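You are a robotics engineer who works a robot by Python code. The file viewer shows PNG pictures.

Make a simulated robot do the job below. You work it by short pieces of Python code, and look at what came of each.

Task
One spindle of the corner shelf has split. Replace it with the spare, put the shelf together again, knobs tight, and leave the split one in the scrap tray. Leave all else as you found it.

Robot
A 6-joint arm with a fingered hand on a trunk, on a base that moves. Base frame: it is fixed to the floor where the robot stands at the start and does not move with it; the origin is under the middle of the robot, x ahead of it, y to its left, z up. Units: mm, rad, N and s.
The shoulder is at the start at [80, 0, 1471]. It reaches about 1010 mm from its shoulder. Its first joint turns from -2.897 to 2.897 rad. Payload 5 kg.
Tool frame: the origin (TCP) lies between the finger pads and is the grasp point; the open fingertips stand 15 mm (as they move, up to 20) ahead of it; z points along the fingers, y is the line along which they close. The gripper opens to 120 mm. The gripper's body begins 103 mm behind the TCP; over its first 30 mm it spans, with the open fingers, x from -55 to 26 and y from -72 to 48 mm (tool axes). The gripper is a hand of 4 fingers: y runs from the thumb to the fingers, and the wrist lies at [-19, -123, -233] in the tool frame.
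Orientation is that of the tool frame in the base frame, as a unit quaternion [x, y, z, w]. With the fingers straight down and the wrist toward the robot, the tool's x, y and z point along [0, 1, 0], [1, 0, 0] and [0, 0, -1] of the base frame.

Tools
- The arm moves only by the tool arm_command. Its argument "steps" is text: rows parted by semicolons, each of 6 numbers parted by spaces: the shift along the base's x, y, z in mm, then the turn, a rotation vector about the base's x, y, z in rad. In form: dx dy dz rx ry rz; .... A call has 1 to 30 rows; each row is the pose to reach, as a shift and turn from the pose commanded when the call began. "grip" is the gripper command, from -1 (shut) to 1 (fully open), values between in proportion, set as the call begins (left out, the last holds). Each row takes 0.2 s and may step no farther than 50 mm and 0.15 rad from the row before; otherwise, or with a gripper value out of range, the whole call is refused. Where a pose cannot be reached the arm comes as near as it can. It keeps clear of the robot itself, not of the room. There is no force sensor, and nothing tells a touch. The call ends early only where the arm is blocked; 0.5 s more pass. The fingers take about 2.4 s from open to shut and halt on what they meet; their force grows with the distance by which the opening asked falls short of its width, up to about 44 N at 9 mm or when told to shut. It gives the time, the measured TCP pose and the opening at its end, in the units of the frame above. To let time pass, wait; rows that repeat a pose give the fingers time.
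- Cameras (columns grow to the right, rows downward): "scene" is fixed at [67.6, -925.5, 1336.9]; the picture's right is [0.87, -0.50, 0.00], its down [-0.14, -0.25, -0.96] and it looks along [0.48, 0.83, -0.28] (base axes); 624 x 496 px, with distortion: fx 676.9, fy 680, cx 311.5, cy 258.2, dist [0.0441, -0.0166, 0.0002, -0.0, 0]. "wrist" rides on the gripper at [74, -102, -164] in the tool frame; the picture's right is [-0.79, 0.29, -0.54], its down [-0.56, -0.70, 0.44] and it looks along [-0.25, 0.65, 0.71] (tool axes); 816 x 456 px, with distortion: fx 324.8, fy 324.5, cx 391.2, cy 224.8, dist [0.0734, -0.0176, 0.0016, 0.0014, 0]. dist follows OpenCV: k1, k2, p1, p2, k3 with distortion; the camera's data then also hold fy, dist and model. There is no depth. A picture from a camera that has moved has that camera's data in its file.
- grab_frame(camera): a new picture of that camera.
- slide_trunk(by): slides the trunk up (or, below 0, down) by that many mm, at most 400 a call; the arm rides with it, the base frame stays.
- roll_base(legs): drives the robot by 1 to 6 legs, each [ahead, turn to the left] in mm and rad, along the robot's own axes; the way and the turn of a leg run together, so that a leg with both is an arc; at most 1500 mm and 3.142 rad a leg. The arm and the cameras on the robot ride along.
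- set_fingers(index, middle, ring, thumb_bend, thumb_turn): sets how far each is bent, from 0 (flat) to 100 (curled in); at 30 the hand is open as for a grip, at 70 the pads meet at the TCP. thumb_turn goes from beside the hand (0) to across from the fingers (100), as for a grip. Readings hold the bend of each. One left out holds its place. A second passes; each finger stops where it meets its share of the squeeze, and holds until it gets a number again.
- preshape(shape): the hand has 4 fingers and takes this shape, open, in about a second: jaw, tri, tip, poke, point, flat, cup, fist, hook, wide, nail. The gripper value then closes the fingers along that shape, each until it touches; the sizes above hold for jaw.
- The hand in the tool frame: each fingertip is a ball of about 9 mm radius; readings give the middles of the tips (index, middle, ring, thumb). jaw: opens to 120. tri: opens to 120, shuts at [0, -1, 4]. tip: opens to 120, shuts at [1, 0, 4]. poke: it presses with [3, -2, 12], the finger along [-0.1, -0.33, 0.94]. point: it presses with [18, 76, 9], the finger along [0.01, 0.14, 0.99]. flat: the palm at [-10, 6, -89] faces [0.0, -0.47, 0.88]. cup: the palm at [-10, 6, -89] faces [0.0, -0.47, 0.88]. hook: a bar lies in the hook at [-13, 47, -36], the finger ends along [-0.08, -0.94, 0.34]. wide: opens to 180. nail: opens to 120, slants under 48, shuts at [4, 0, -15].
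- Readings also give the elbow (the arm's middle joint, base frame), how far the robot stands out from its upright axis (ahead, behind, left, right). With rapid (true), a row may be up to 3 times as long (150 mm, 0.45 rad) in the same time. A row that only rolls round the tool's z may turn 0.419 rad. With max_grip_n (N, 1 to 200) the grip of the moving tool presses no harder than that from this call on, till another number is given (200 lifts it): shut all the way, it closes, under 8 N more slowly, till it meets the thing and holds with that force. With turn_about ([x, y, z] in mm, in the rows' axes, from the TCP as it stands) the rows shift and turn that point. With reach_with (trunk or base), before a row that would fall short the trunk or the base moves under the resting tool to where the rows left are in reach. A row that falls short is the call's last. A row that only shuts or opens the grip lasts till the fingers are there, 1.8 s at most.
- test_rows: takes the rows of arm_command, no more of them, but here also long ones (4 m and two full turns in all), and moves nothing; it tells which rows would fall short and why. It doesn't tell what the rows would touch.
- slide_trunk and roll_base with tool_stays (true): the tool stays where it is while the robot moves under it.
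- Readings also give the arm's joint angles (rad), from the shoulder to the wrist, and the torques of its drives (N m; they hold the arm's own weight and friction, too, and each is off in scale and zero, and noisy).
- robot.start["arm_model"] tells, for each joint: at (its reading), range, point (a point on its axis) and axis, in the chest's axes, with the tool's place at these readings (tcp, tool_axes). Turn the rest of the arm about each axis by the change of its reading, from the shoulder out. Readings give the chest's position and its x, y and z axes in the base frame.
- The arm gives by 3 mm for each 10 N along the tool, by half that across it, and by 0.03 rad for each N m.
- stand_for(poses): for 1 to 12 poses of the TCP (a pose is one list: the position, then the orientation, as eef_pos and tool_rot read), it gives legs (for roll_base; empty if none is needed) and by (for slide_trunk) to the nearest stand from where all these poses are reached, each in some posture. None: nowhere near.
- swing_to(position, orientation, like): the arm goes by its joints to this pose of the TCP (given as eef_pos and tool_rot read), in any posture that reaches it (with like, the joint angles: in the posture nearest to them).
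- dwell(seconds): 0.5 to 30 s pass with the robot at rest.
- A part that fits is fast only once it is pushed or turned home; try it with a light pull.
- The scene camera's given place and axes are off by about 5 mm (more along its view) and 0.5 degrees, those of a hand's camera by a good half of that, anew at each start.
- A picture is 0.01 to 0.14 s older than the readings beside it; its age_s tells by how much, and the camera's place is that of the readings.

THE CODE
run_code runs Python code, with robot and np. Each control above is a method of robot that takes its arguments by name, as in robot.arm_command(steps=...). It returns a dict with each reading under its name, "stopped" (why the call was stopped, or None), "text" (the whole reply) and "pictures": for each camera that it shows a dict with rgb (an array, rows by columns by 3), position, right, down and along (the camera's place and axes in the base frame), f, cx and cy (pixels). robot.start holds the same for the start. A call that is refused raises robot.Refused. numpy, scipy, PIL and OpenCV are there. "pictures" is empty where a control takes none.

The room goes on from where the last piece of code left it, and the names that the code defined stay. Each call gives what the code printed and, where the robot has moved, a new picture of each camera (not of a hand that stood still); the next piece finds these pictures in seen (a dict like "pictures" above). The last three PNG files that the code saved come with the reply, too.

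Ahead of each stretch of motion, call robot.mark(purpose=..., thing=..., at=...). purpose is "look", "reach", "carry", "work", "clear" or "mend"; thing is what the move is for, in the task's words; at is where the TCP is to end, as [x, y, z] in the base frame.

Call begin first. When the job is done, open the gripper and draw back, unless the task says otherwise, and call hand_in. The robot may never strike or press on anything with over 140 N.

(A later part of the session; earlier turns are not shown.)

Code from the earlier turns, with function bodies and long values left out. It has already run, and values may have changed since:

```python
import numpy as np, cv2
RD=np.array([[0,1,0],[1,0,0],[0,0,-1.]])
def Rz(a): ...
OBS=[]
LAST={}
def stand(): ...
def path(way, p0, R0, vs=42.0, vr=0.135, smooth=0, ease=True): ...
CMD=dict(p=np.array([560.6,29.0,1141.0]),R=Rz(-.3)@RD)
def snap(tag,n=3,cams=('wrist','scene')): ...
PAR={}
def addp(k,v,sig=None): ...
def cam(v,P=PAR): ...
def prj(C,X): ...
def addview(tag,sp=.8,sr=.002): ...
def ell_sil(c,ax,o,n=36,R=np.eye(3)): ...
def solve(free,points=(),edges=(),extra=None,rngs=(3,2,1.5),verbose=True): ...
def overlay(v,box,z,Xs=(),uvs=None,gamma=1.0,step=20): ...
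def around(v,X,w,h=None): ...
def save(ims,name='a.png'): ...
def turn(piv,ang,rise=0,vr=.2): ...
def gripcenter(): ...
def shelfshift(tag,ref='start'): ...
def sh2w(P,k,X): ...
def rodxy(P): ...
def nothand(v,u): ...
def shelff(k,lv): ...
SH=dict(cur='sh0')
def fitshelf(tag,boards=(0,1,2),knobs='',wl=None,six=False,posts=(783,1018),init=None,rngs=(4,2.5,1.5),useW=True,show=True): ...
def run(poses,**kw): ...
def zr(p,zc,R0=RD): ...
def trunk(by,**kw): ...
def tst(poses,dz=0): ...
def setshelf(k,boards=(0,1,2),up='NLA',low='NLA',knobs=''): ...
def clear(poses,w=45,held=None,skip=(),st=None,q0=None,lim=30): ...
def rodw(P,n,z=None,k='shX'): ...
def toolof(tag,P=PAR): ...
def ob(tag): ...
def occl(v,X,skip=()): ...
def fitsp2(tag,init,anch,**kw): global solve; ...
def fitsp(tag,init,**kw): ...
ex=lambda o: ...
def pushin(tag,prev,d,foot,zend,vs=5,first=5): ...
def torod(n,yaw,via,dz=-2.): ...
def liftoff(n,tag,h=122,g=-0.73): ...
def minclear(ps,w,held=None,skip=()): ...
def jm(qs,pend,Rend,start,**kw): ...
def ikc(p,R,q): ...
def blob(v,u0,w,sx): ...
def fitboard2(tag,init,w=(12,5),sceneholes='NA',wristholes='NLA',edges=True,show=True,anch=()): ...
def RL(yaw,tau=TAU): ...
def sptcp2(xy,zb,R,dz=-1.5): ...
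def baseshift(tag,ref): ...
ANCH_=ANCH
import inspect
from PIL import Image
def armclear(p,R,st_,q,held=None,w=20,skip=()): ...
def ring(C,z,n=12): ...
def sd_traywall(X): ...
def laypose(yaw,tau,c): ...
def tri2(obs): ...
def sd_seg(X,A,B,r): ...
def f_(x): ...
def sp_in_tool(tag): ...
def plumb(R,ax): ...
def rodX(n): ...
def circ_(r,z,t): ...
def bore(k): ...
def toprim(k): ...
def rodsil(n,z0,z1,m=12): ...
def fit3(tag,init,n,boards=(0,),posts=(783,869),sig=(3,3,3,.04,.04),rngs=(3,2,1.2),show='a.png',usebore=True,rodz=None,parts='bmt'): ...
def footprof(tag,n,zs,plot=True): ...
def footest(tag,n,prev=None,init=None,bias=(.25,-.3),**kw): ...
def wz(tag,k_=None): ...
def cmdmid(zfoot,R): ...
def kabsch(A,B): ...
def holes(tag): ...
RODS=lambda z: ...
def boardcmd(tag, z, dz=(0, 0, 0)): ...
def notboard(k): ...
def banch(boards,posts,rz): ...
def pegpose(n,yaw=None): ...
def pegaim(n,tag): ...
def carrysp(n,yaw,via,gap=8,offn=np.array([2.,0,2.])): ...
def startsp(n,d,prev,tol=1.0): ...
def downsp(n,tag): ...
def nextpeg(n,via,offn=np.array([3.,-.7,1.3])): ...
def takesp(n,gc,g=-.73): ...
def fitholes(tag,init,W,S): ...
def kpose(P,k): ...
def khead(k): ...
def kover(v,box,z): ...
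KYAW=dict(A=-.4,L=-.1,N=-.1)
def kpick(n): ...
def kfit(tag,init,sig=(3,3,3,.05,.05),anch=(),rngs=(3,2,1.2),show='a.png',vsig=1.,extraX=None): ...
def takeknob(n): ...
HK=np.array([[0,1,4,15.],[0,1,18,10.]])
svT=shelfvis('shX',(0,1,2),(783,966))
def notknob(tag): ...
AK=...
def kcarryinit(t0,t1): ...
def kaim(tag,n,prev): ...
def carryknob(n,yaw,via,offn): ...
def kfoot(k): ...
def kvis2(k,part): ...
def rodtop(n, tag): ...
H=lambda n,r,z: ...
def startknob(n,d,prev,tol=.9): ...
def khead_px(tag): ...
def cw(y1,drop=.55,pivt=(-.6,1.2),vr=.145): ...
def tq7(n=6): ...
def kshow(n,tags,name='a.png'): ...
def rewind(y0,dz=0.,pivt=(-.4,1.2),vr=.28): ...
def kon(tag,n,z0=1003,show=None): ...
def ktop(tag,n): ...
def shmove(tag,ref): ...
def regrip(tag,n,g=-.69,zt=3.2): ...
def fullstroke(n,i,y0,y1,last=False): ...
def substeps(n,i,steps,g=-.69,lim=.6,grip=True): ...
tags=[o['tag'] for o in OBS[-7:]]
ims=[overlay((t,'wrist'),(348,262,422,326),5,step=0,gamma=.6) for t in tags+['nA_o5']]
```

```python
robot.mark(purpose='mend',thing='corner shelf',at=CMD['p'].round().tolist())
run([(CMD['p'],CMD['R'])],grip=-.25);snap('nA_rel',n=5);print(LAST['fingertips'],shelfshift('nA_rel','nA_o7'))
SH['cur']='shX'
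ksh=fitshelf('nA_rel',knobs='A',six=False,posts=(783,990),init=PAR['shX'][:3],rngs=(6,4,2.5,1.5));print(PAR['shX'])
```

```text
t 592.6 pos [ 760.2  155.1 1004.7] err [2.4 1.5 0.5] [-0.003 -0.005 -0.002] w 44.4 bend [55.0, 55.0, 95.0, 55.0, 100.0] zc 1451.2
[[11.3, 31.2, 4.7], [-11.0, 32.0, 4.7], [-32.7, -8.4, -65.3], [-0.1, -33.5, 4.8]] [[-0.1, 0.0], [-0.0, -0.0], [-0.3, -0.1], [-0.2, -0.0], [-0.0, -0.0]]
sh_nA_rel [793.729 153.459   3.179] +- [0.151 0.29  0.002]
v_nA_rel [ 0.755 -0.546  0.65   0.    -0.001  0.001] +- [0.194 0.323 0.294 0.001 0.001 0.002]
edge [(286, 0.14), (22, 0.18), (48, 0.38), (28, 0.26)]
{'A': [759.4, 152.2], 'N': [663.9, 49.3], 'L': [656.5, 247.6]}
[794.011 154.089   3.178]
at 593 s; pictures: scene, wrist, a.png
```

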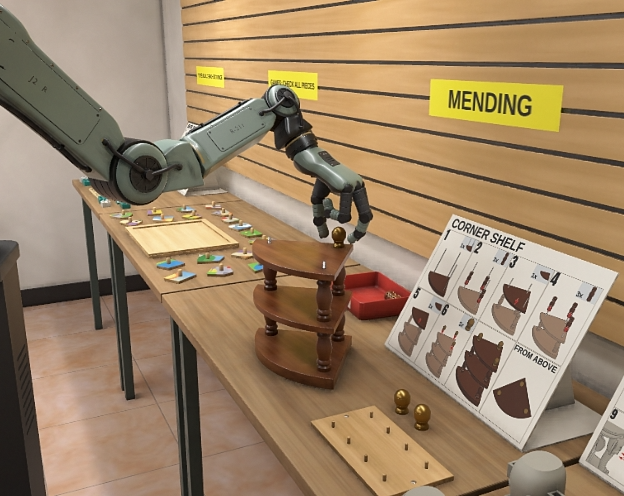

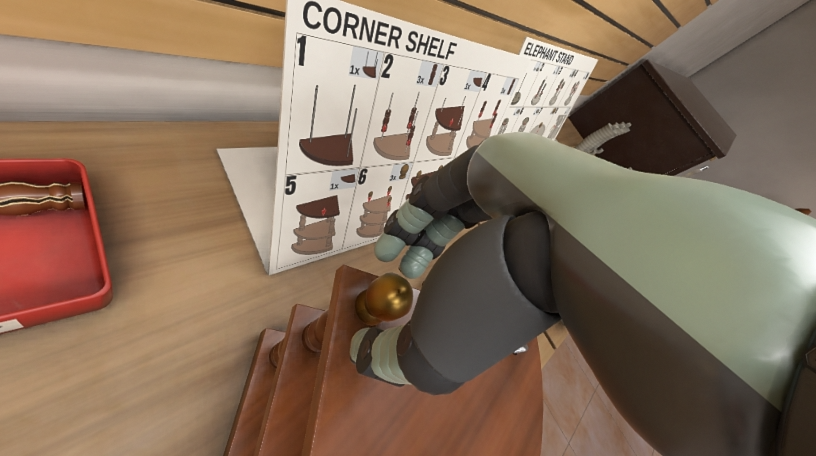

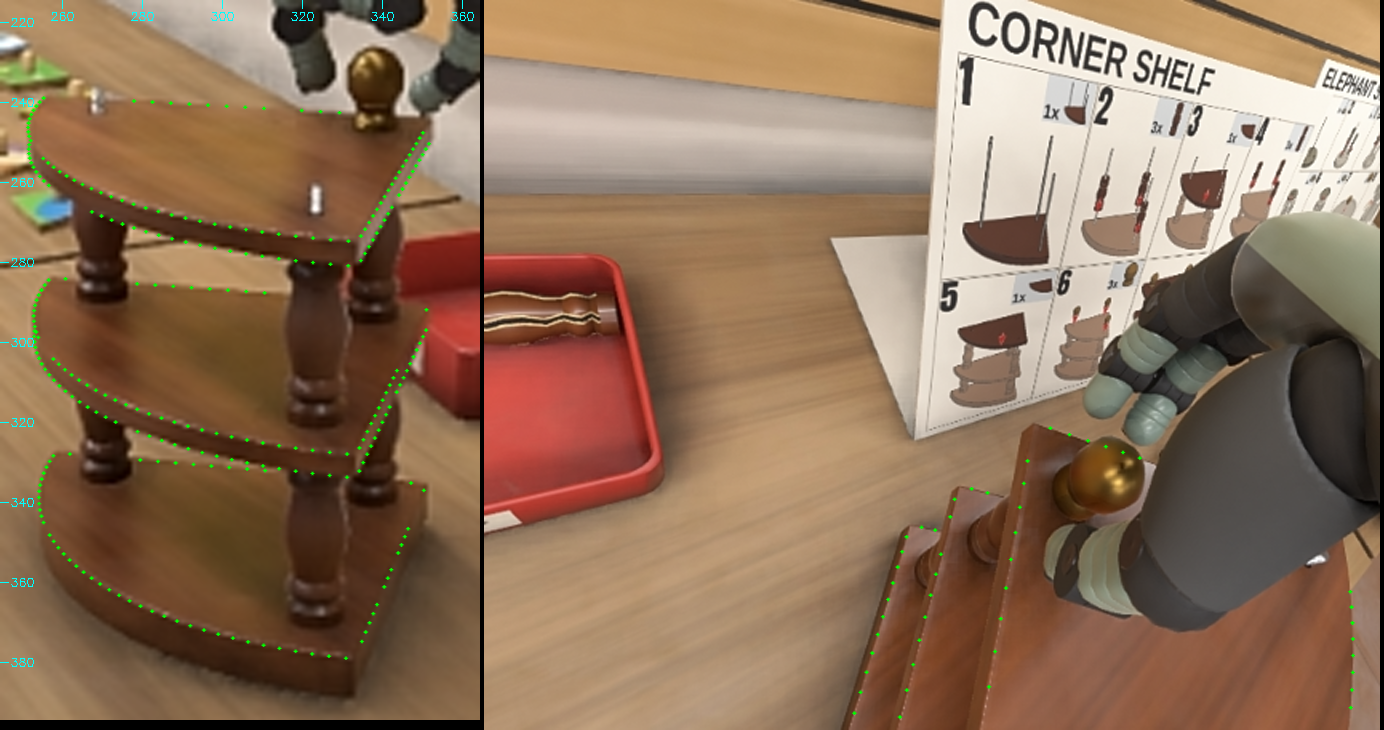

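```python
snap('nA_rel2',n=12,cams=('scene',))
print([(t,ktop(t,'A')) for t in('nA_rel2','nA_rel','kN_rel','kN_down','kN_over','kL_o1','kL_down','kL_rel')])
kshow('A',['nA_rel2','kN_rel','kN_over','kL_rel'])
def vshift(tag,ref,n,z0=1003,z1=1024,hw=9):
    # vertical shift (mm, + is higher) of the knob's upper outline between two scene pictures
    C=cam((tag,'scene'));c=rodw(PAR,n)[:2];u=prj(C,np.r_[c,1012])[0];x0,y0=int(round(u[0]))-4,int(round(u[1]))-6
    f=lambda t:ob(t)['scene']['rgb'][y0:y0+8,x0:x0+9,2].astype(float)
    out=[]
    for t in(tag,ref):
        a=f(t);bg=a[:2].mean(0);fg=np.median(a[-2:]);out.append(((a-0)/bg).sum(0))
    return np.round(out[0]-out[1],2)
print(vshift('nA_rel2','kN_rel','A'),vshift('nA_rel2','kN_down','A'))
```

```text
[('nA_rel2', 1016.87), ('nA_rel', 1016.87), ('kN_rel', 1017.03), ('kN_down', 1017.04), ('kN_over', 1017.04), ('kL_o1', 1017.03), ('kL_down', 1017.27), ('kL_rel', 1017.27)]
[-0.48 -0.63 -1.15 -1.52 -1.84 -1.79 -0.77  0.65  0.83] [-0.51 -0.66 -1.15 -1.52 -1.85 -1.79 -0.76  0.64  0.83]
at 593 s; pictures: a.png
```

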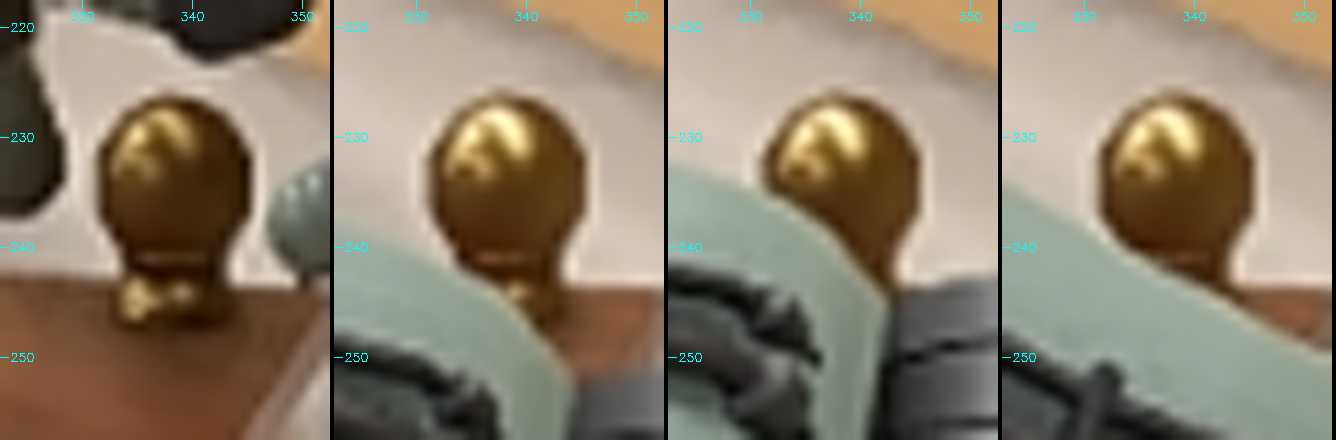

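```python
setshelf('shX',(0,1,2),'NLA','NLA','A')
def nextknob(n,via,offn=np.array([2.5,-.3,.8])):
    g,R=kpick(n);p0=CMD['p']
    ps=path([(p0+[0,0,45],CMD['R'])]+via+[(g+[0,5,110]-offn,R),(g+[0,0,40]-offn,R)],p0,CMD['R'],smooth=24);clear(ps,45,lim=40);assert minclear(ps[1:],45)>5;print(tst(ps+[(g-offn,R)]))
    robot.mark(purpose='reach',thing='knob',at=g.round().tolist())
    run(ps);snap('n%s_o'%n,n=3);kfit('n%s_o'%n,PAR['ks_'+n],sig=(.3,.3,.3,.002,.002),anch=ANCH_,vsig=1.5)
KYAW['L']=-.3;KYAW['N']=-.3
nextknob('L',[(np.array([738,-50,1040.]),Rz(-.6)@RD)])
```

```text
rows 13 bad 0 margin [1.22 1.47 0.94 2.23 0.24 1.87] min|q6| 0.92 maxdq 0.14
{'knobL': (17, 12, [11, 32, 5]), 'sh_b2': (34, 0, [-11, 32, 5]), 'sh_rodA': (33, 0, [11, 31, 5]), 'sh_knA': (9, 0, [11, 31, 5])}
every row is in reach
t 595.7 pos [ 716.4 -166.8  824.6] err [ 3.  -1.5 -0.5] [-0.001  0.002 -0.007] w 44.7 bend [55.0, 55.0, 95.0, 55.0, 100.0] zc 1451.3
nL_o knob [ 716.903 -166.577  781.91    -0.      -0.   ] bottom [ 716.909 -166.579  758.21 ] in tool [ 1.046  1.262 43.101] [27, 31, 30, 23, 50] tool-cmd [ 2.086 -1.88  -0.078]
at 596 s; pictures: scene, wrist, a.png
```

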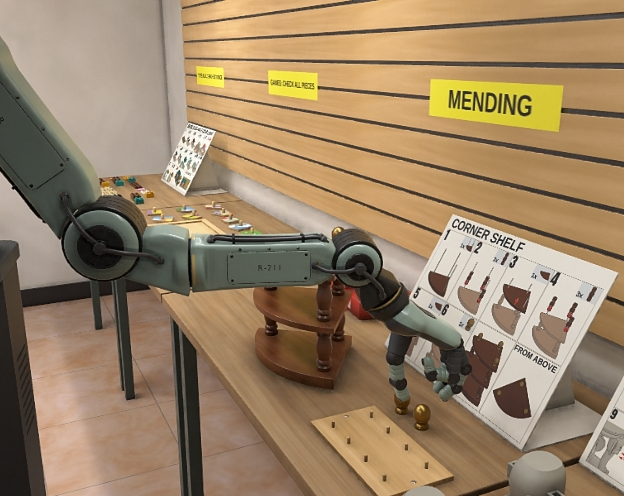

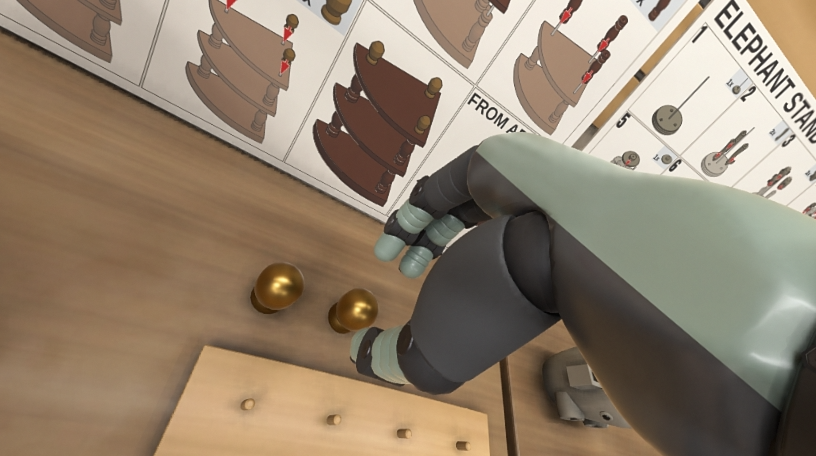

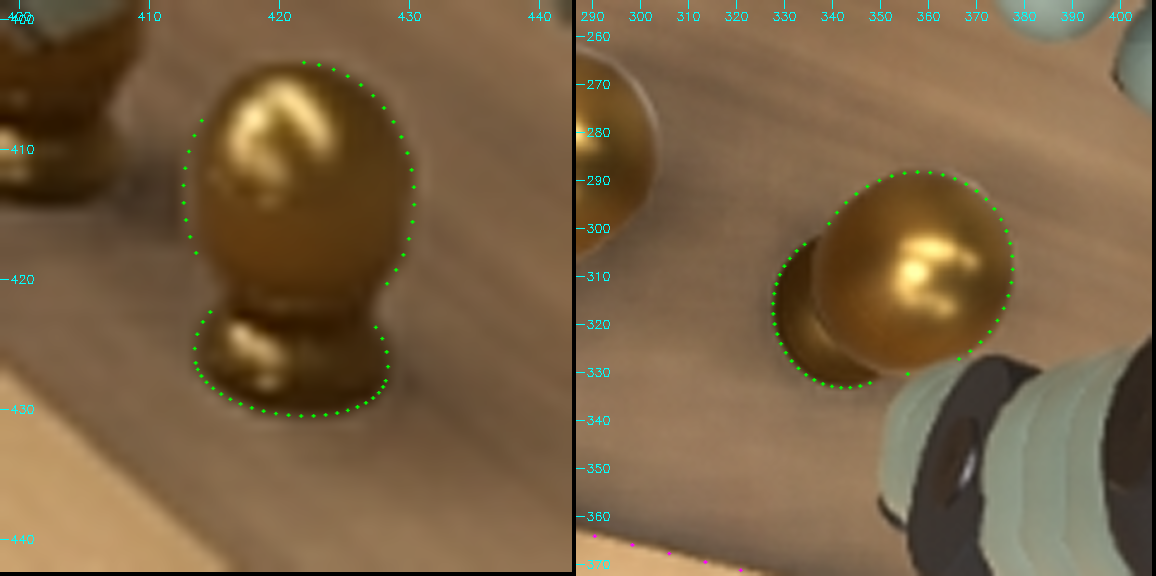

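```python
exec(inspect.getsource(takeknob).replace("go([(CMD['p']+(c-R1@KT-p1),","go([(CMD['p']+(c-R1@KT-p1)*[.5,.4,1],"))
takeknob('L')
robot.mark(purpose='carry',thing='knob',at=[657,248,1008])
trunk(72)
st=stand();print(zr(np.r_[rodw(PAR,'L')[:2],1005],st[3]),zr(np.r_[rodw(PAR,'L')[:2],1024],st[3]),zr(np.r_[rodw(PAR,'N')[:2],1005],st[3]),zr(np.r_[rodw(PAR,'N')[:2],1024],st[3]),zr(np.r_[PAR['ks_N'][:2],785],st[3]))
R=Rz(2.35)@RD;p=np.r_[rodw(PAR,'L')[:2],1023.5];viaL=[(np.array([705,-120,985.]),Rz(.1)@RD),(np.array([675,30,1050.]),Rz(1.0)@RD)]
ps=path(viaL+[(p+[0,-10,22],R),(p,R)],CMD['p'],CMD['R'],smooth=30);clear(ps,20,held=HK,lim=40);print(tst(ps))
```

```text
t 596.8 pos [ 716.  -164.2  787.1] err [2.5 0.6 1.1] [-0.001  0.002 -0.007] w 44.7 bend [55.0, 55.0, 95.0, 55.0, 100.0] zc 1451.2
nL_b knob [ 716.958 -166.726  781.91    -0.      -0.001] bottom [ 716.976 -166.734  758.21 ] in tool [-1.368  2.8    5.83 ] [22, 31, 22, 25, 35] tool-cmd [1.16  0.176 1.752]
recentre [-0.968  1.5    1.83 ]
t 597.3 pos [ 717.  -165.3  785.2] err [2.4 0.7 0.9] [-0.001  0.002 -0.007] w 44.7 bend [55.0, 55.0, 95.0, 55.0, 100.0] zc 1451.2
t 598.6 pos [ 716.5 -165.1  785.1] err [1.9 0.9 0.8] [-0.001  0.002 -0.007] w 21.4 bend [64.0, 64.0, 98.0, 63.0, 100.0] zc 1451.2
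[-1.835  1.545 20.01 ] [[10.5, 17.3, 5.0], [-12.3, 18.6, 3.6], [-32.8, -8.1, -71.4], [-0.2, -18.9, 3.4]]
nL_g knob [ 718.62  -167.599  781.999    0.005    0.049] bottom [ 717.454 -167.492  758.328] in tool [-1.128  2.768  2.653] [5, 29, 20, 15, 49] tool-cmd [1.739 0.294 0.308]
trunk None [717.4, -164.8, 855.9] [60.4, -9.5, 1524.1] [ 2.823  1.185 -0.442]
[-1.7, 2.5] [-1.5, 2.6] [-1.8, 2.5] [-1.7, 2.0] [-0.9, 0.0]
rows 22 bad 0 margin [1.21 1.28 0.65 2.18 0.01 0.91] min|q6| 0.86 maxdq 0.15
{'sh_b2': (19, 21, [0, 1, 18]), 'sh_rodN': (34, 11, [0, 1, 18]), 'sh_rodL': (7, 21, [0, 1, 18]), 'sh_upL': (30, 21, [0, 1, 18])}
every row is in reach
at 600 s; pictures: scene, wrist, a.png
```

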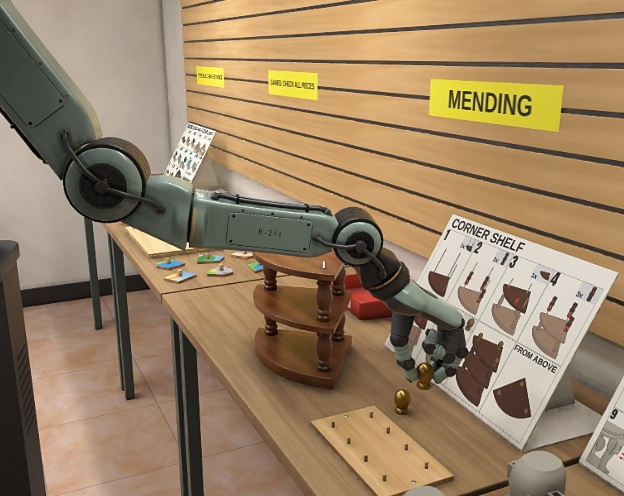

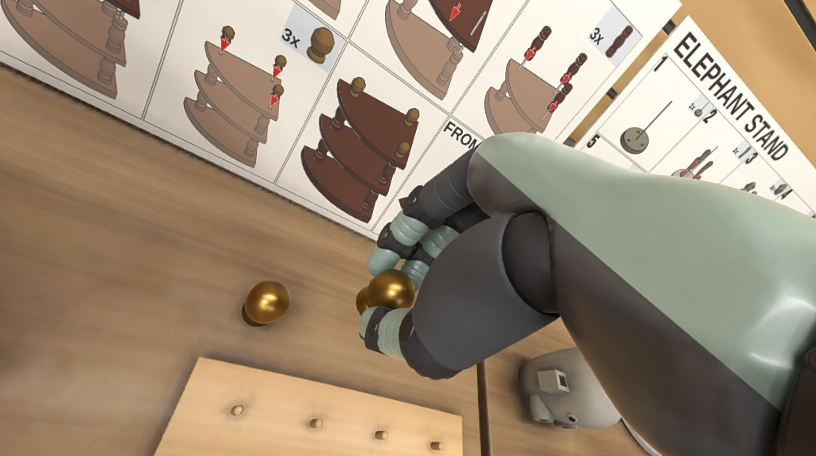

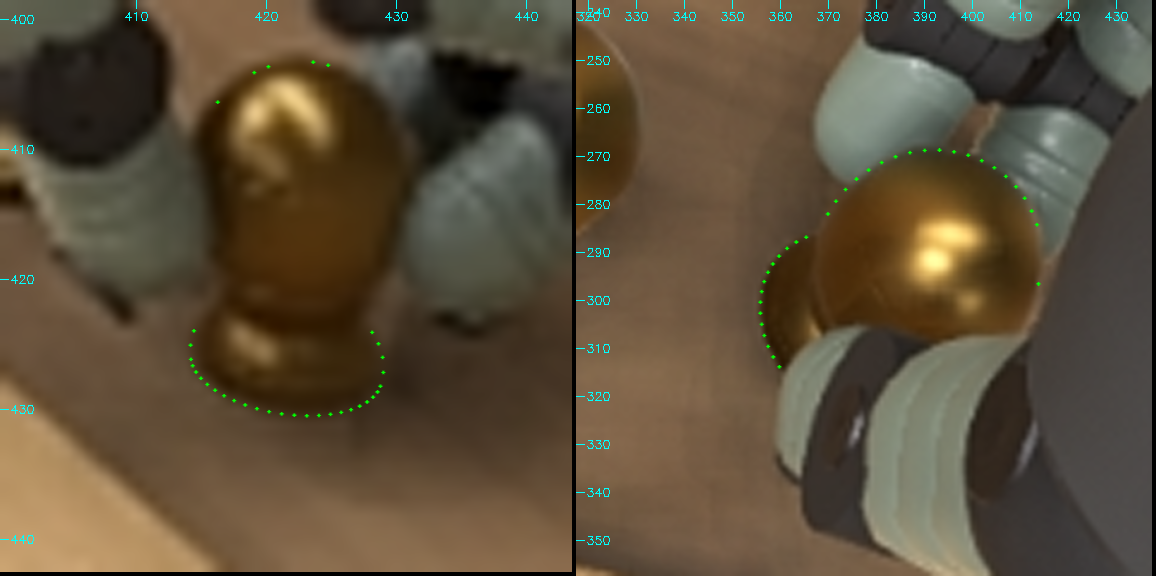

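```python
viaL=[(np.array([712,-120,985.]),Rz(.0)@RD),(np.array([700,30,1048.]),Rz(.8)@RD),(np.array([685,170,1046.]),Rz(1.8)@RD)]
ps=path(viaL+[(p+[0,-10,18],R),(p,R)],CMD['p'],CMD['R'],smooth=30);Q=clear(ps,20,held=HK,lim=40)
exec(inspect.getsource(carryknob).replace("(p+[0,-10,22],R)","(p+[0,-10,18],R)"))
d=carryknob('L',2.35,viaL,np.array([3.,.3,.8]))
```

```text
rows 22 bad 0 margin [1.22 1.28 0.65 2.2  0.03 0.91] min|q6| 0.86 maxdq 0.15
{'sh_b2': (19, 21, [0, 1, 18]), 'sh_rodL': (7, 21, [0, 1, 18]), 'sh_upL': (30, 21, [0, 1, 18])}
rows 22 bad 0 margin [1.22 1.29 0.67 2.2  0.03 0.91] min|q6| 0.86 maxdq 0.15
{'sh_b2': (17, 21, [0, 1, 18]), 'sh_rodL': (5, 21, [0, 1, 18]), 'sh_upL': (28, 21, [0, 1, 18])}
every row is in reach
t 604.9 pos [ 657.7  245.2 1022. ] err [ 2.7 -0.1  0.1] [-0.002  0.004 -0.002] w 21.2 bend [64.0, 64.0, 100.0, 63.0, 100.0] zc 1524.1
nL_ov knob [ 657.262  248.66  1020.024   -0.027   -0.033] bottom [658.051 248.01  996.346] in tool [-0.81   2.492  2.167] [9, 27, 21, 14, 0, 29] tool-cmd [3.427 1.019 0.337]
  move [-0.979  0.252 -7.046]
at 605 s; pictures: scene, wrist, a.png
```

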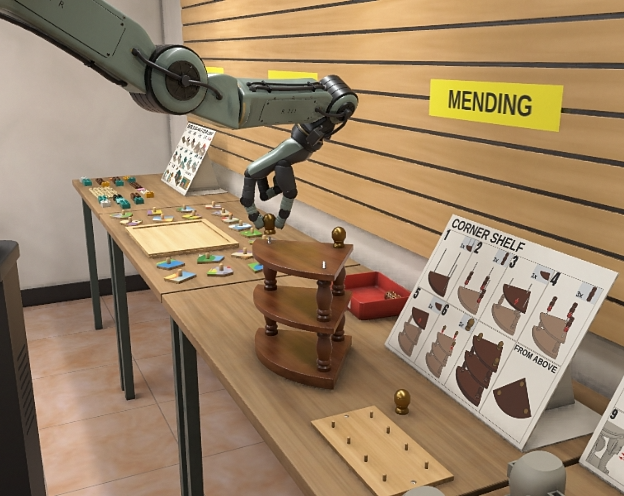

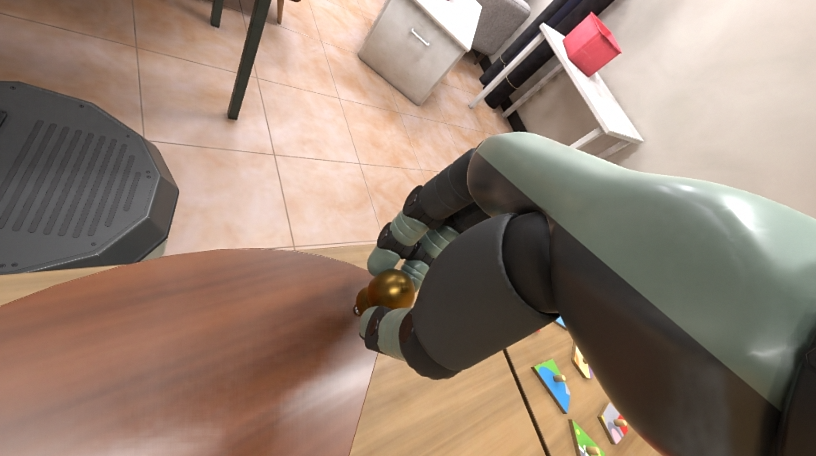

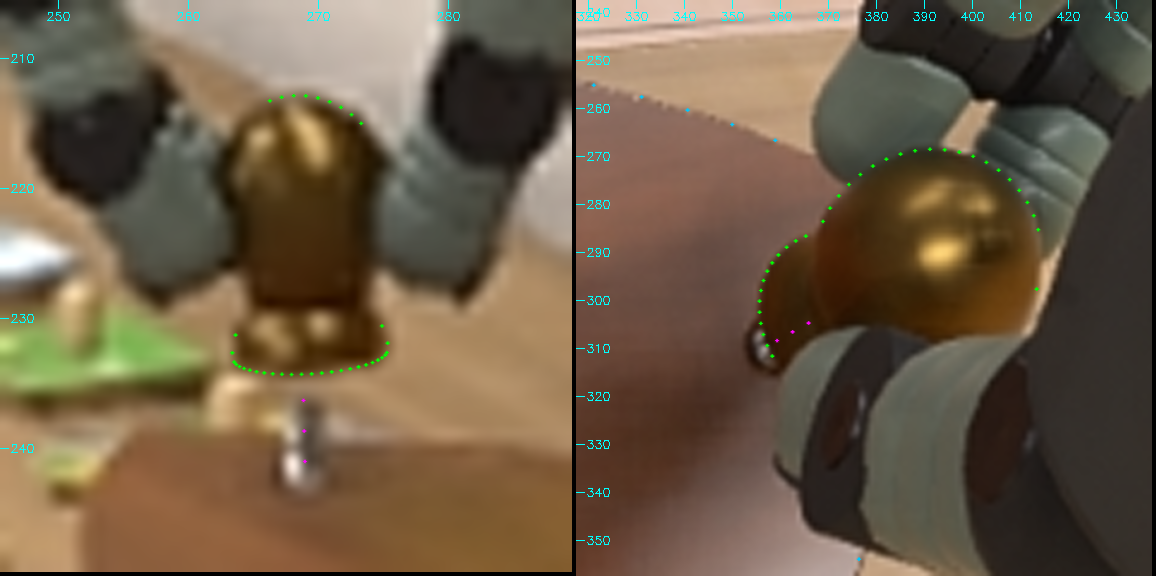

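```python
addp('shT',PAR['shX'][:3],[2,2,.02]);E=[];tg=['nA_ov','nA_c1','nA_o3','nA_o6']
for t in tg:
    E+=[dict(v=(t,'wrist'),f=shelff('shT',[6]),vis=lambda v,X,u,t=t:svT(v,X,u)&notknob(t)(v,X,u),s=1.,thr=4,k=1.5)]
    E+=[dict(v=(t,'wrist'),f=rodtop(n,t),s=.6,thr=8,k=1.2 if n=='N' else .7) for n in 'NL']
    addview(t,1.,.002)
E+=[dict(v=('nL_ov','scene'),f=shelff('shT',[5,6]),vis=svT,s=.8,thr=4)]
M=solve(['shT']+['v_'+t for t in tg],(),E,rngs=(2,1.5,1.2))
print({n:np.round(sh2w(PAR,'shT',np.r_[r,1000])[:2]-rodw(PAR,n)[:2],2).tolist() for n,r in rodxy(PAR).items()})
AK[1]=lambda tag:dict(v=(tag,'wrist'),f=shelff('shT',[6]),vis=lambda v,X,u:svT(v,X,u)&notknob(tag)(v,X,u),s=1.3,thr=4,k=1.5)
d=kaim('nL_ov','L','nL_g')
v=('nL_ov','wrist');HT=lambda n,r,z:np.r_[sh2w(PAR,'shT',np.r_[rodxy(PAR)[n],1000])[:2],z]+circ_(r,0,np.linspace(0,6.28,20))[0]
save([overlay(v,(345,295,375,325),18,[H('L',3,977),HT('L',4.4,976.6)],step=10,gamma=.7)]+[overlay(('nA_o3','wrist'),around(('nA_o3','wrist'),rodw(PAR,n),56),9,[H(n,2.2,989.3),HT(n,4.4,976.6)],step=10) for n in 'NL'],'b.png')
```

```text
shT [793.974 153.749   3.179] +- [0.094 0.193 0.001]
v_nA_ov [-0.889  0.021 -0.042 -0.001  0.    -0.001] +- [0.143 0.163 0.313 0.002 0.002 0.001]
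v_nA_c1 [ 0.483 -0.363 -0.378 -0.    -0.001 -0.   ] +- [0.143 0.161 0.309 0.002 0.002 0.001]
v_nA_o3 [ 0.157  0.084 -0.338 -0.    -0.     0.   ] +- [0.133 0.147 0.31  0.002 0.002 0.001]
v_nA_o6 [-0.146 -0.449 -0.572 -0.001 -0.001  0.   ] +- [0.136 0.15  0.312 0.002 0.002 0.001]
edge [(56, 0.28), (7, 0.19), (8, 0.3), (54, 0.25), (8, 0.34), (6, 0.16), (53, 0.25), (7, 0.33), (6, 0.16), (53, 0.23), (7, 0.33), (5, 0.22), (120, 0.15)]
{'A': [-0.03, -0.39], 'N': [0.12, -0.54], 'L': [-0.18, -0.55]}
nL_ov knob [ 657.163  248.23  1020.116   -0.026   -0.032] bottom [657.928 247.61  996.436] in tool [-0.704  2.311  1.858] [10, 27, 21, 14, 0, 29] tool-cmd [3.276 0.792 0.119]
  move [-0.856  0.652 -7.136]
at 605 s; pictures: a.png, b.png
```

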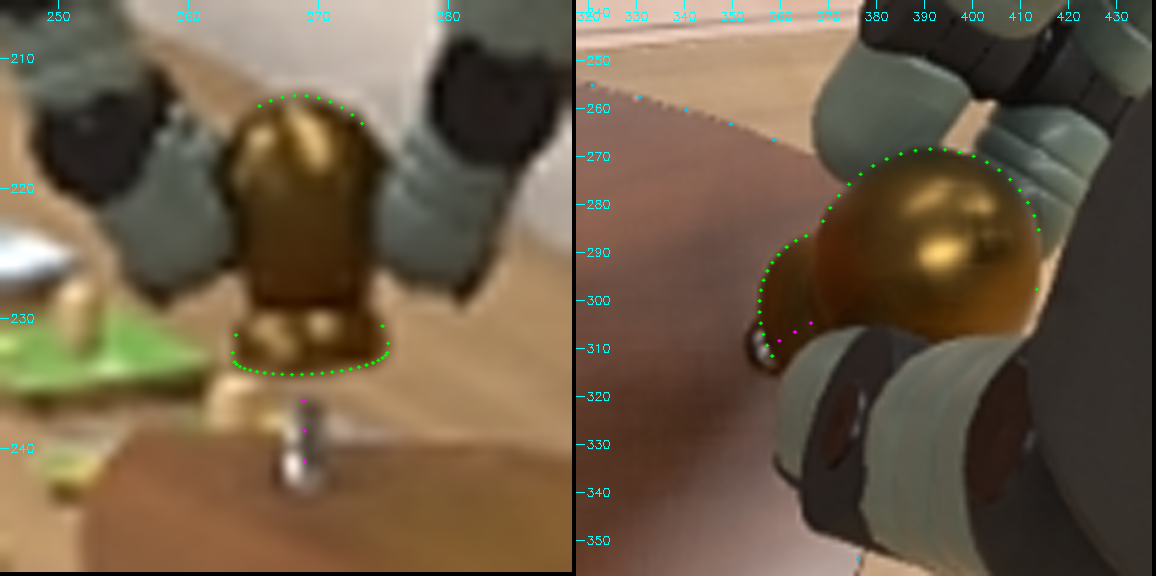

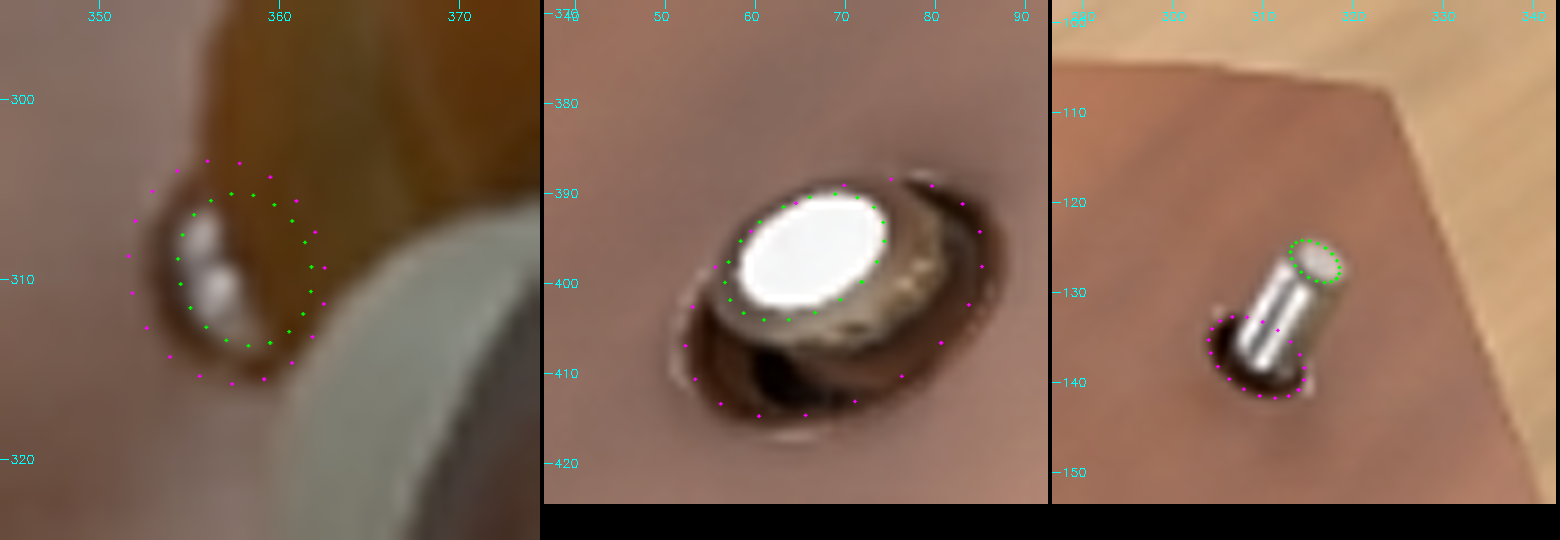

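```python
d=startknob('L',d*[.8,.8,1],'nL_ov')
print([(t,PAR['kn_'+t][2],toolof(t)[0][2]) for t in [o['tag'] for o in OBS[-4:]] if 'kn_'+t in PAR],LAST['joint torques'])
```

```text
nL_c0 knob [ 657.034  247.673 1015.779   -0.017   -0.033] bottom [657.822 247.273 992.095] in tool [-0.2    1.463  0.935] [10, 26, 20, 15, 0, 29] tool-cmd [ 3.485  0.745 -0.006]
  move [-0.75   0.99  -2.795]
nL_c1 knob [ 656.54   247.862 1015.191   -0.018   -0.036] bottom [657.401 247.425 991.51 ] in tool [-0.13   1.364  0.846] [10, 27, 20, 15, 0, 28] tool-cmd [3.609 0.213 0.113]
  move [-0.329  0.837 -2.21 ]
nL_i0 knob [ 655.919  248.697 1009.34    -0.014   -0.028] bottom [656.574 248.374 985.651] in tool [-0.732  1.822  1.631] [10, 27, 19, 14, 0, 27] tool-cmd [ 3.045 -0.119  1.259]
  move [ 0.497 -0.112  3.649]
[[11.1, 16.5, 3.9], [-11.9, 18.0, 4.4], [-34.0, -4.7, -79.0], [0.0, -20.0, 3.2]]
[('nL_ov', np.float64(1020.1158505151559), np.float64(1021.9726335853331)), ('nL_c0', np.float64(1015.7787620858813), np.float64(1016.7113919067865)), ('nL_c1', np.float64(1015.1906751112783), np.float64(1016.0345845651343)), ('nL_i0', np.float64(1009.3399711090836), np.float64(1010.9702291056866))] [-0.83, 35.64, 0.04, 6.89, 1.25, -1.14, -0.09]
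at 607 s; pictures: scene, wrist, a.png
```

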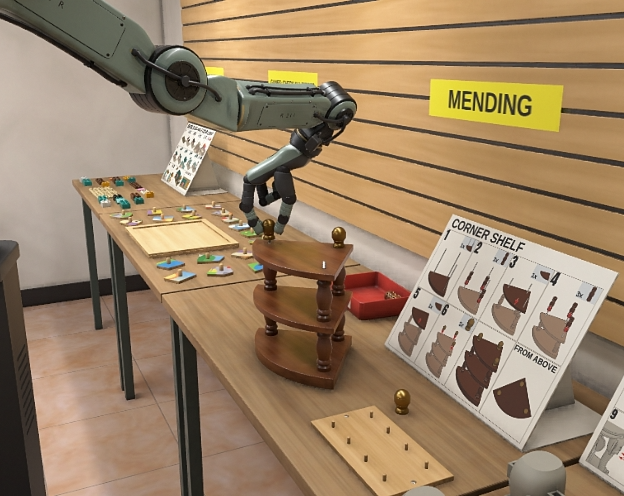

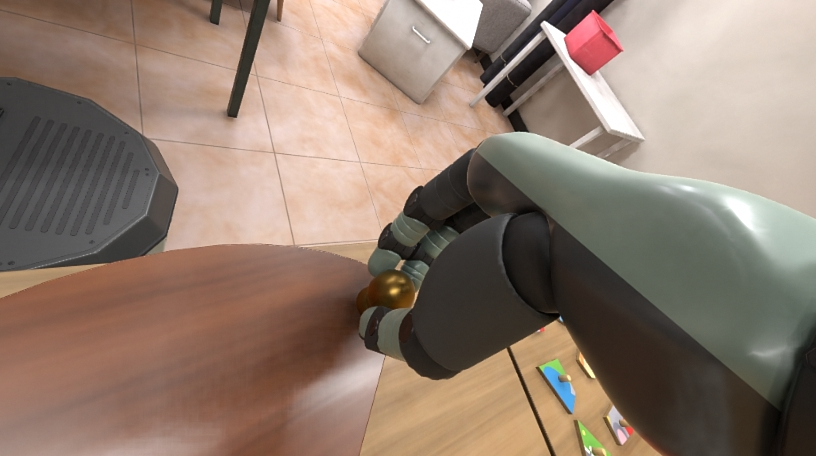

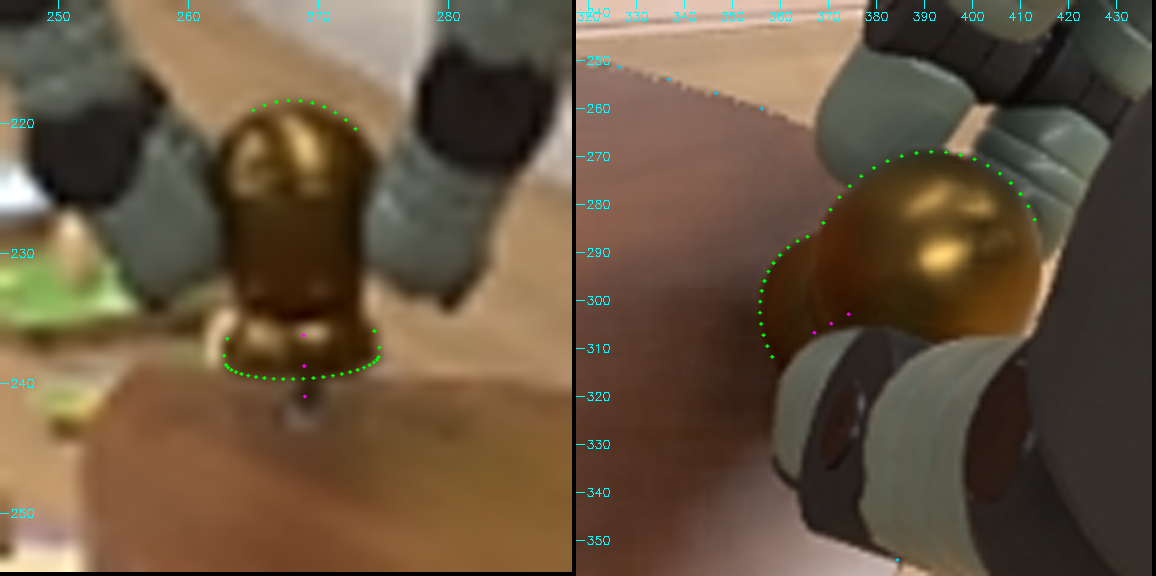

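```python
run(path([(CMD['p']+[.8,-.3,-6.3],CMD['R'])],CMD['p'],CMD['R'],vs=2.2,ease=False));snap('nL_i1',n=4);kk=kfit('nL_i1',kcarryinit('nL_i0','nL_i1'),anch=AK,show=None);print(LAST['joint torques'],'top',ktop('nL_i1','L'))
assert PAR[kk][2]<1006
print(tst(turn(CMD['p'],-1.6-2.35,0,.145)))
cw(-1.6,drop=.65,pivt=(-.6,1.6));snap('nL_t1',n=2);print(LAST['fingertips'],LAST['joint torques'],shelfshift('nL_t1','nL_i1'))
rewind(2.42,dz=1.5);snap('nL_o2',n=4);kon('nL_o2','L',1003.5,'b.png');print('top',ktop('nL_o2','L'),[(t,ktop(t,'L')) for t in('kL_t1','kL_t2','kL_t3','kL_t4','kL_t5','kN_off','kN_t7','kN_o7')])
kshow('L',['nL_i1','nL_o2','kN_o7','kL_t5'])
```

```text
t 608.0 pos [ 656.   246.4 1005.5] err [ 1.6 -0.3  2.1] [ 0.001  0.003 -0.004] w 20.9 bend [65.0, 64.0, 100.0, 63.0, 100.0] zc 1524.6
nL_i1 knob [ 656.705  247.852 1003.742   -0.004   -0.012] bottom [656.998 247.76  980.044] in tool [-0.336  1.158  1.209] [10, 16, 21, 14, 0, 27] tool-cmd [2.848 0.086 1.538]
[-0.41, 35.95, -0.48, 6.55, 1.11, -0.85, 0.0] top 1021.37
every row is in reach
[[11.3, 17.5, 5.1], [-10.4, 19.0, 3.2], [-34.0, -4.7, -79.0], [1.2, -19.4, 2.9]] [-1.54, 30.82, -0.07, 5.58, -0.32, -1.22, -0.24] [[-0.1, 0.1], [-0.0, -0.1], [-0.1, -0.0], [-0.4, -0.0], [-0.1, -0.2]]
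nL_o2 knob [ 657.052  248.287 1003.112   -0.      -0.   ] bottom [657.057 248.278 979.412] in tool [0.914 1.262 2.006] [33, 14, 23, 24, 0, 25] tool-cmd [4.028 0.564 0.852]
top 1019.78 [('kL_t1', 1017.92), ('kL_t2', 1012.71), ('kL_t3', 1019.65), ('kL_t4', 1019.74), ('kL_t5', 1014.6), ('kN_off', 1012.33), ('kN_t7', 1012.32), ('kN_o7', 1012.37)]
at 619 s; pictures: scene, wrist, b.png, a.png
```

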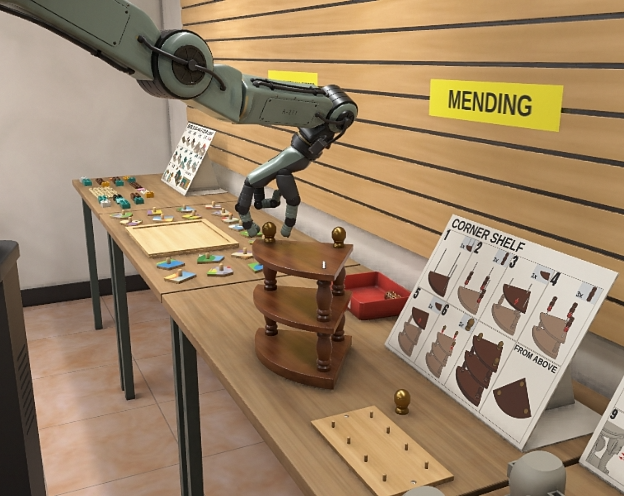

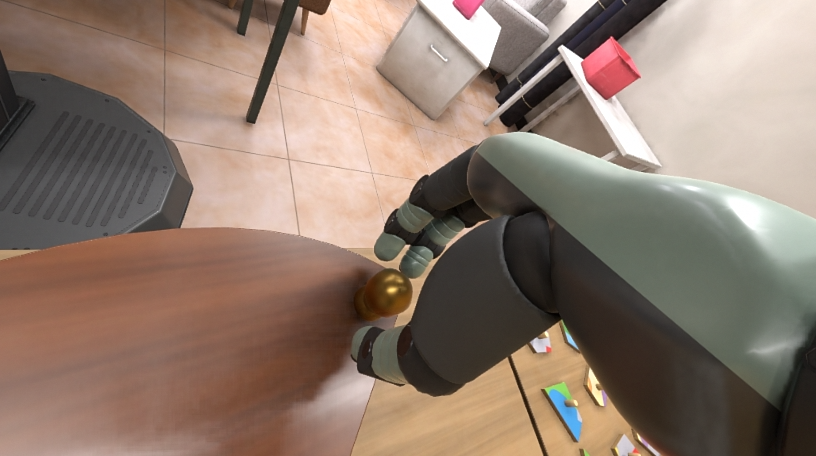

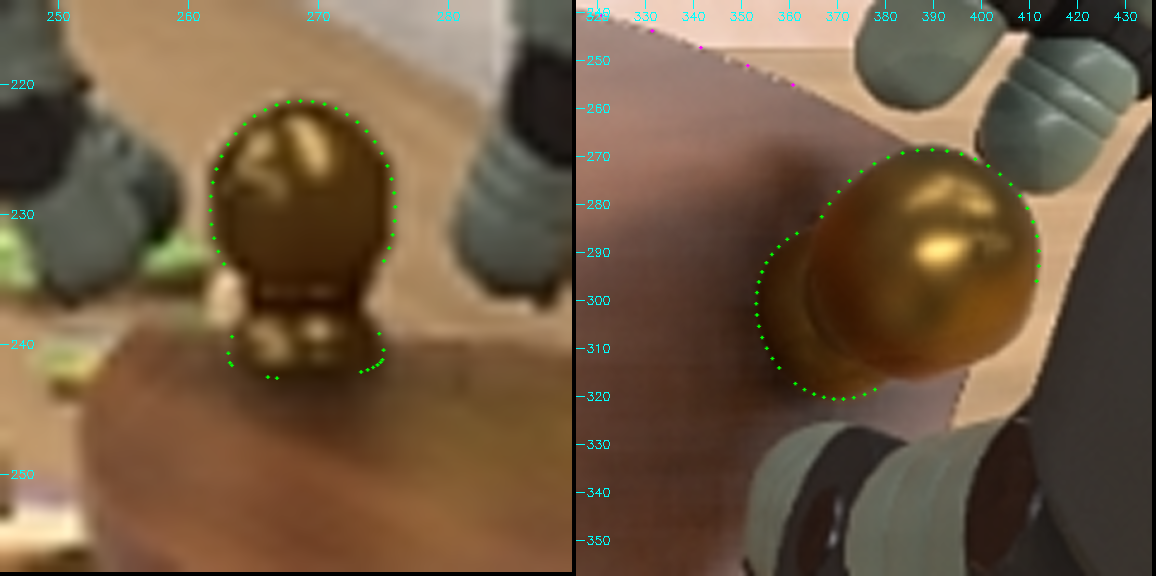

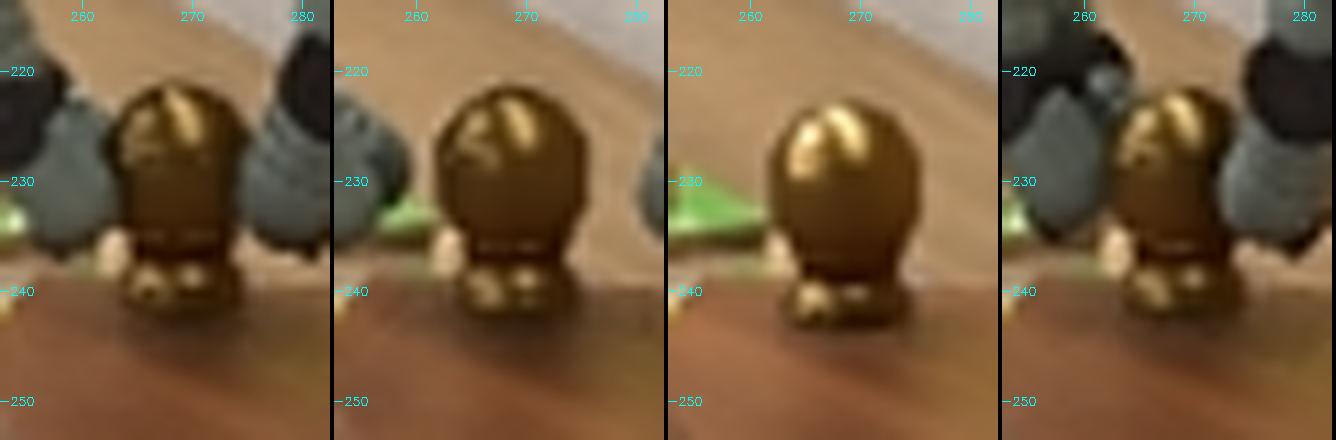

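```python
def kzs(tag,n,z0=1001.5):
    k_='kzs';addp(k_,np.r_[rodw(PAR,n)[:2],z0,0,0],[.001,.001,5,1e-5,1e-5]);addp('kzl',[0.],[1.]);v=(tag,'scene');dd=rodw(PAR,n)[:2]-cam(v)[0][:2];e=np.r_[dd[1],-dd[0],0]/np.linalg.norm(dd)
    f=lambda P,o:ell_sil(P[k_][:3]+P['kzl'][0]*e,[P['kshape'][0]]*2+[P['kshape'][1]],o,120)
    M=solve([k_,'kzl'],(),[dict(v=v,f=f,vis=lambda v,X,u:(X[:,2]>PAR[k_][2]+3)&nothand(v,u),s=.6,thr=4)],rngs=(2,1.2,1.),verbose=False);return round(PAR[k_][2],2),int(M[0][2].sum())
print([(t,kzs(t,'L')) for t in('kN_o7','kN_t7','kN_off','kN_o6','nL_o2')])
def fullstroke(n,i,y0,y1):
    to='n%s_o%d'%(n,i);m=regrip(to,n);g0=gripcenter();cw(y1,drop=(CMD['yaw']-y1)/6.28);tt='n%s_t%d'%(n,i);snap(tt,n=2);sm=shmove(tt,to)
    print(i,'shift',m,'grip',g0,gripcenter(),'tq7',LAST['joint torques'][-1],'shelf',sm);assert sm<1
    rewind(y0);t2='n%s_o%d'%(n,i+1);snap(t2,n=4);kon(t2,n,PAR['kn_'+to][2]-.6);print('   height',kzs(t2,n,PAR['kn_'+t2][2]))
for i in(2,3,4): fullstroke('L',i,2.42,-1.6)
kshow('L',['nL_o2','nL_o3','nL_o4','nL_o5','kN_o7'])
```

```text
[('kN_o7', (np.float64(998.9), 48)), ('kN_t7', (np.float64(998.79), 47)), ('kN_off', (np.float64(998.8), 47)), ('kN_o6', (np.float64(998.86), 49)), ('nL_o2', (np.float64(1003.25), 53))]
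2 shift [ 1.202  0.    -1.015] grip [-0.128  0.65  19.752] [ 0.318  1.776 20.492] tq7 -0.04 shelf 0.3
nL_o3 knob [ 656.971  248.317 1002.283   -0.      -0.   ] bottom [656.972 248.312 978.583] in tool [-0.795  1.023  2.63 ] [33, 19, 21, 23, 0, 27] tool-cmd [3.115 0.242 0.276]
   height (np.float64(1002.74), 53)
3 shift [0. 0. 0.] grip [-1.431  1.732 19.579] [-1.098  1.44  20.807] tq7 -0.09 shelf 0.5
nL_o4 knob [ 657.013  248.313 1001.525   -0.      -0.   ] bottom [657.017 248.305 977.825] in tool [0.559 1.376 3.776] [26, 21, 22, 25, 0, 27] tool-cmd [3.966 0.873 1.305]
   height (np.float64(1002.1), 46)
4 shift [0.9 0.  0. ] grip [-0.814  1.833 20.562] [-0.814  1.833 20.562] tq7 -0.15 shelf 0.4
nL_o5 knob [ 656.964  248.304 1001.161   -0.       0.   ] bottom [656.96  248.296 977.461] in tool [-1.608  1.272  2.4  ] [33, 16, 17, 25, 0, 28] tool-cmd [ 2.681 -0.164  0.204]
   height (np.float64(1001.34), 53)
at 659 s; pictures: scene, wrist, a.png
```

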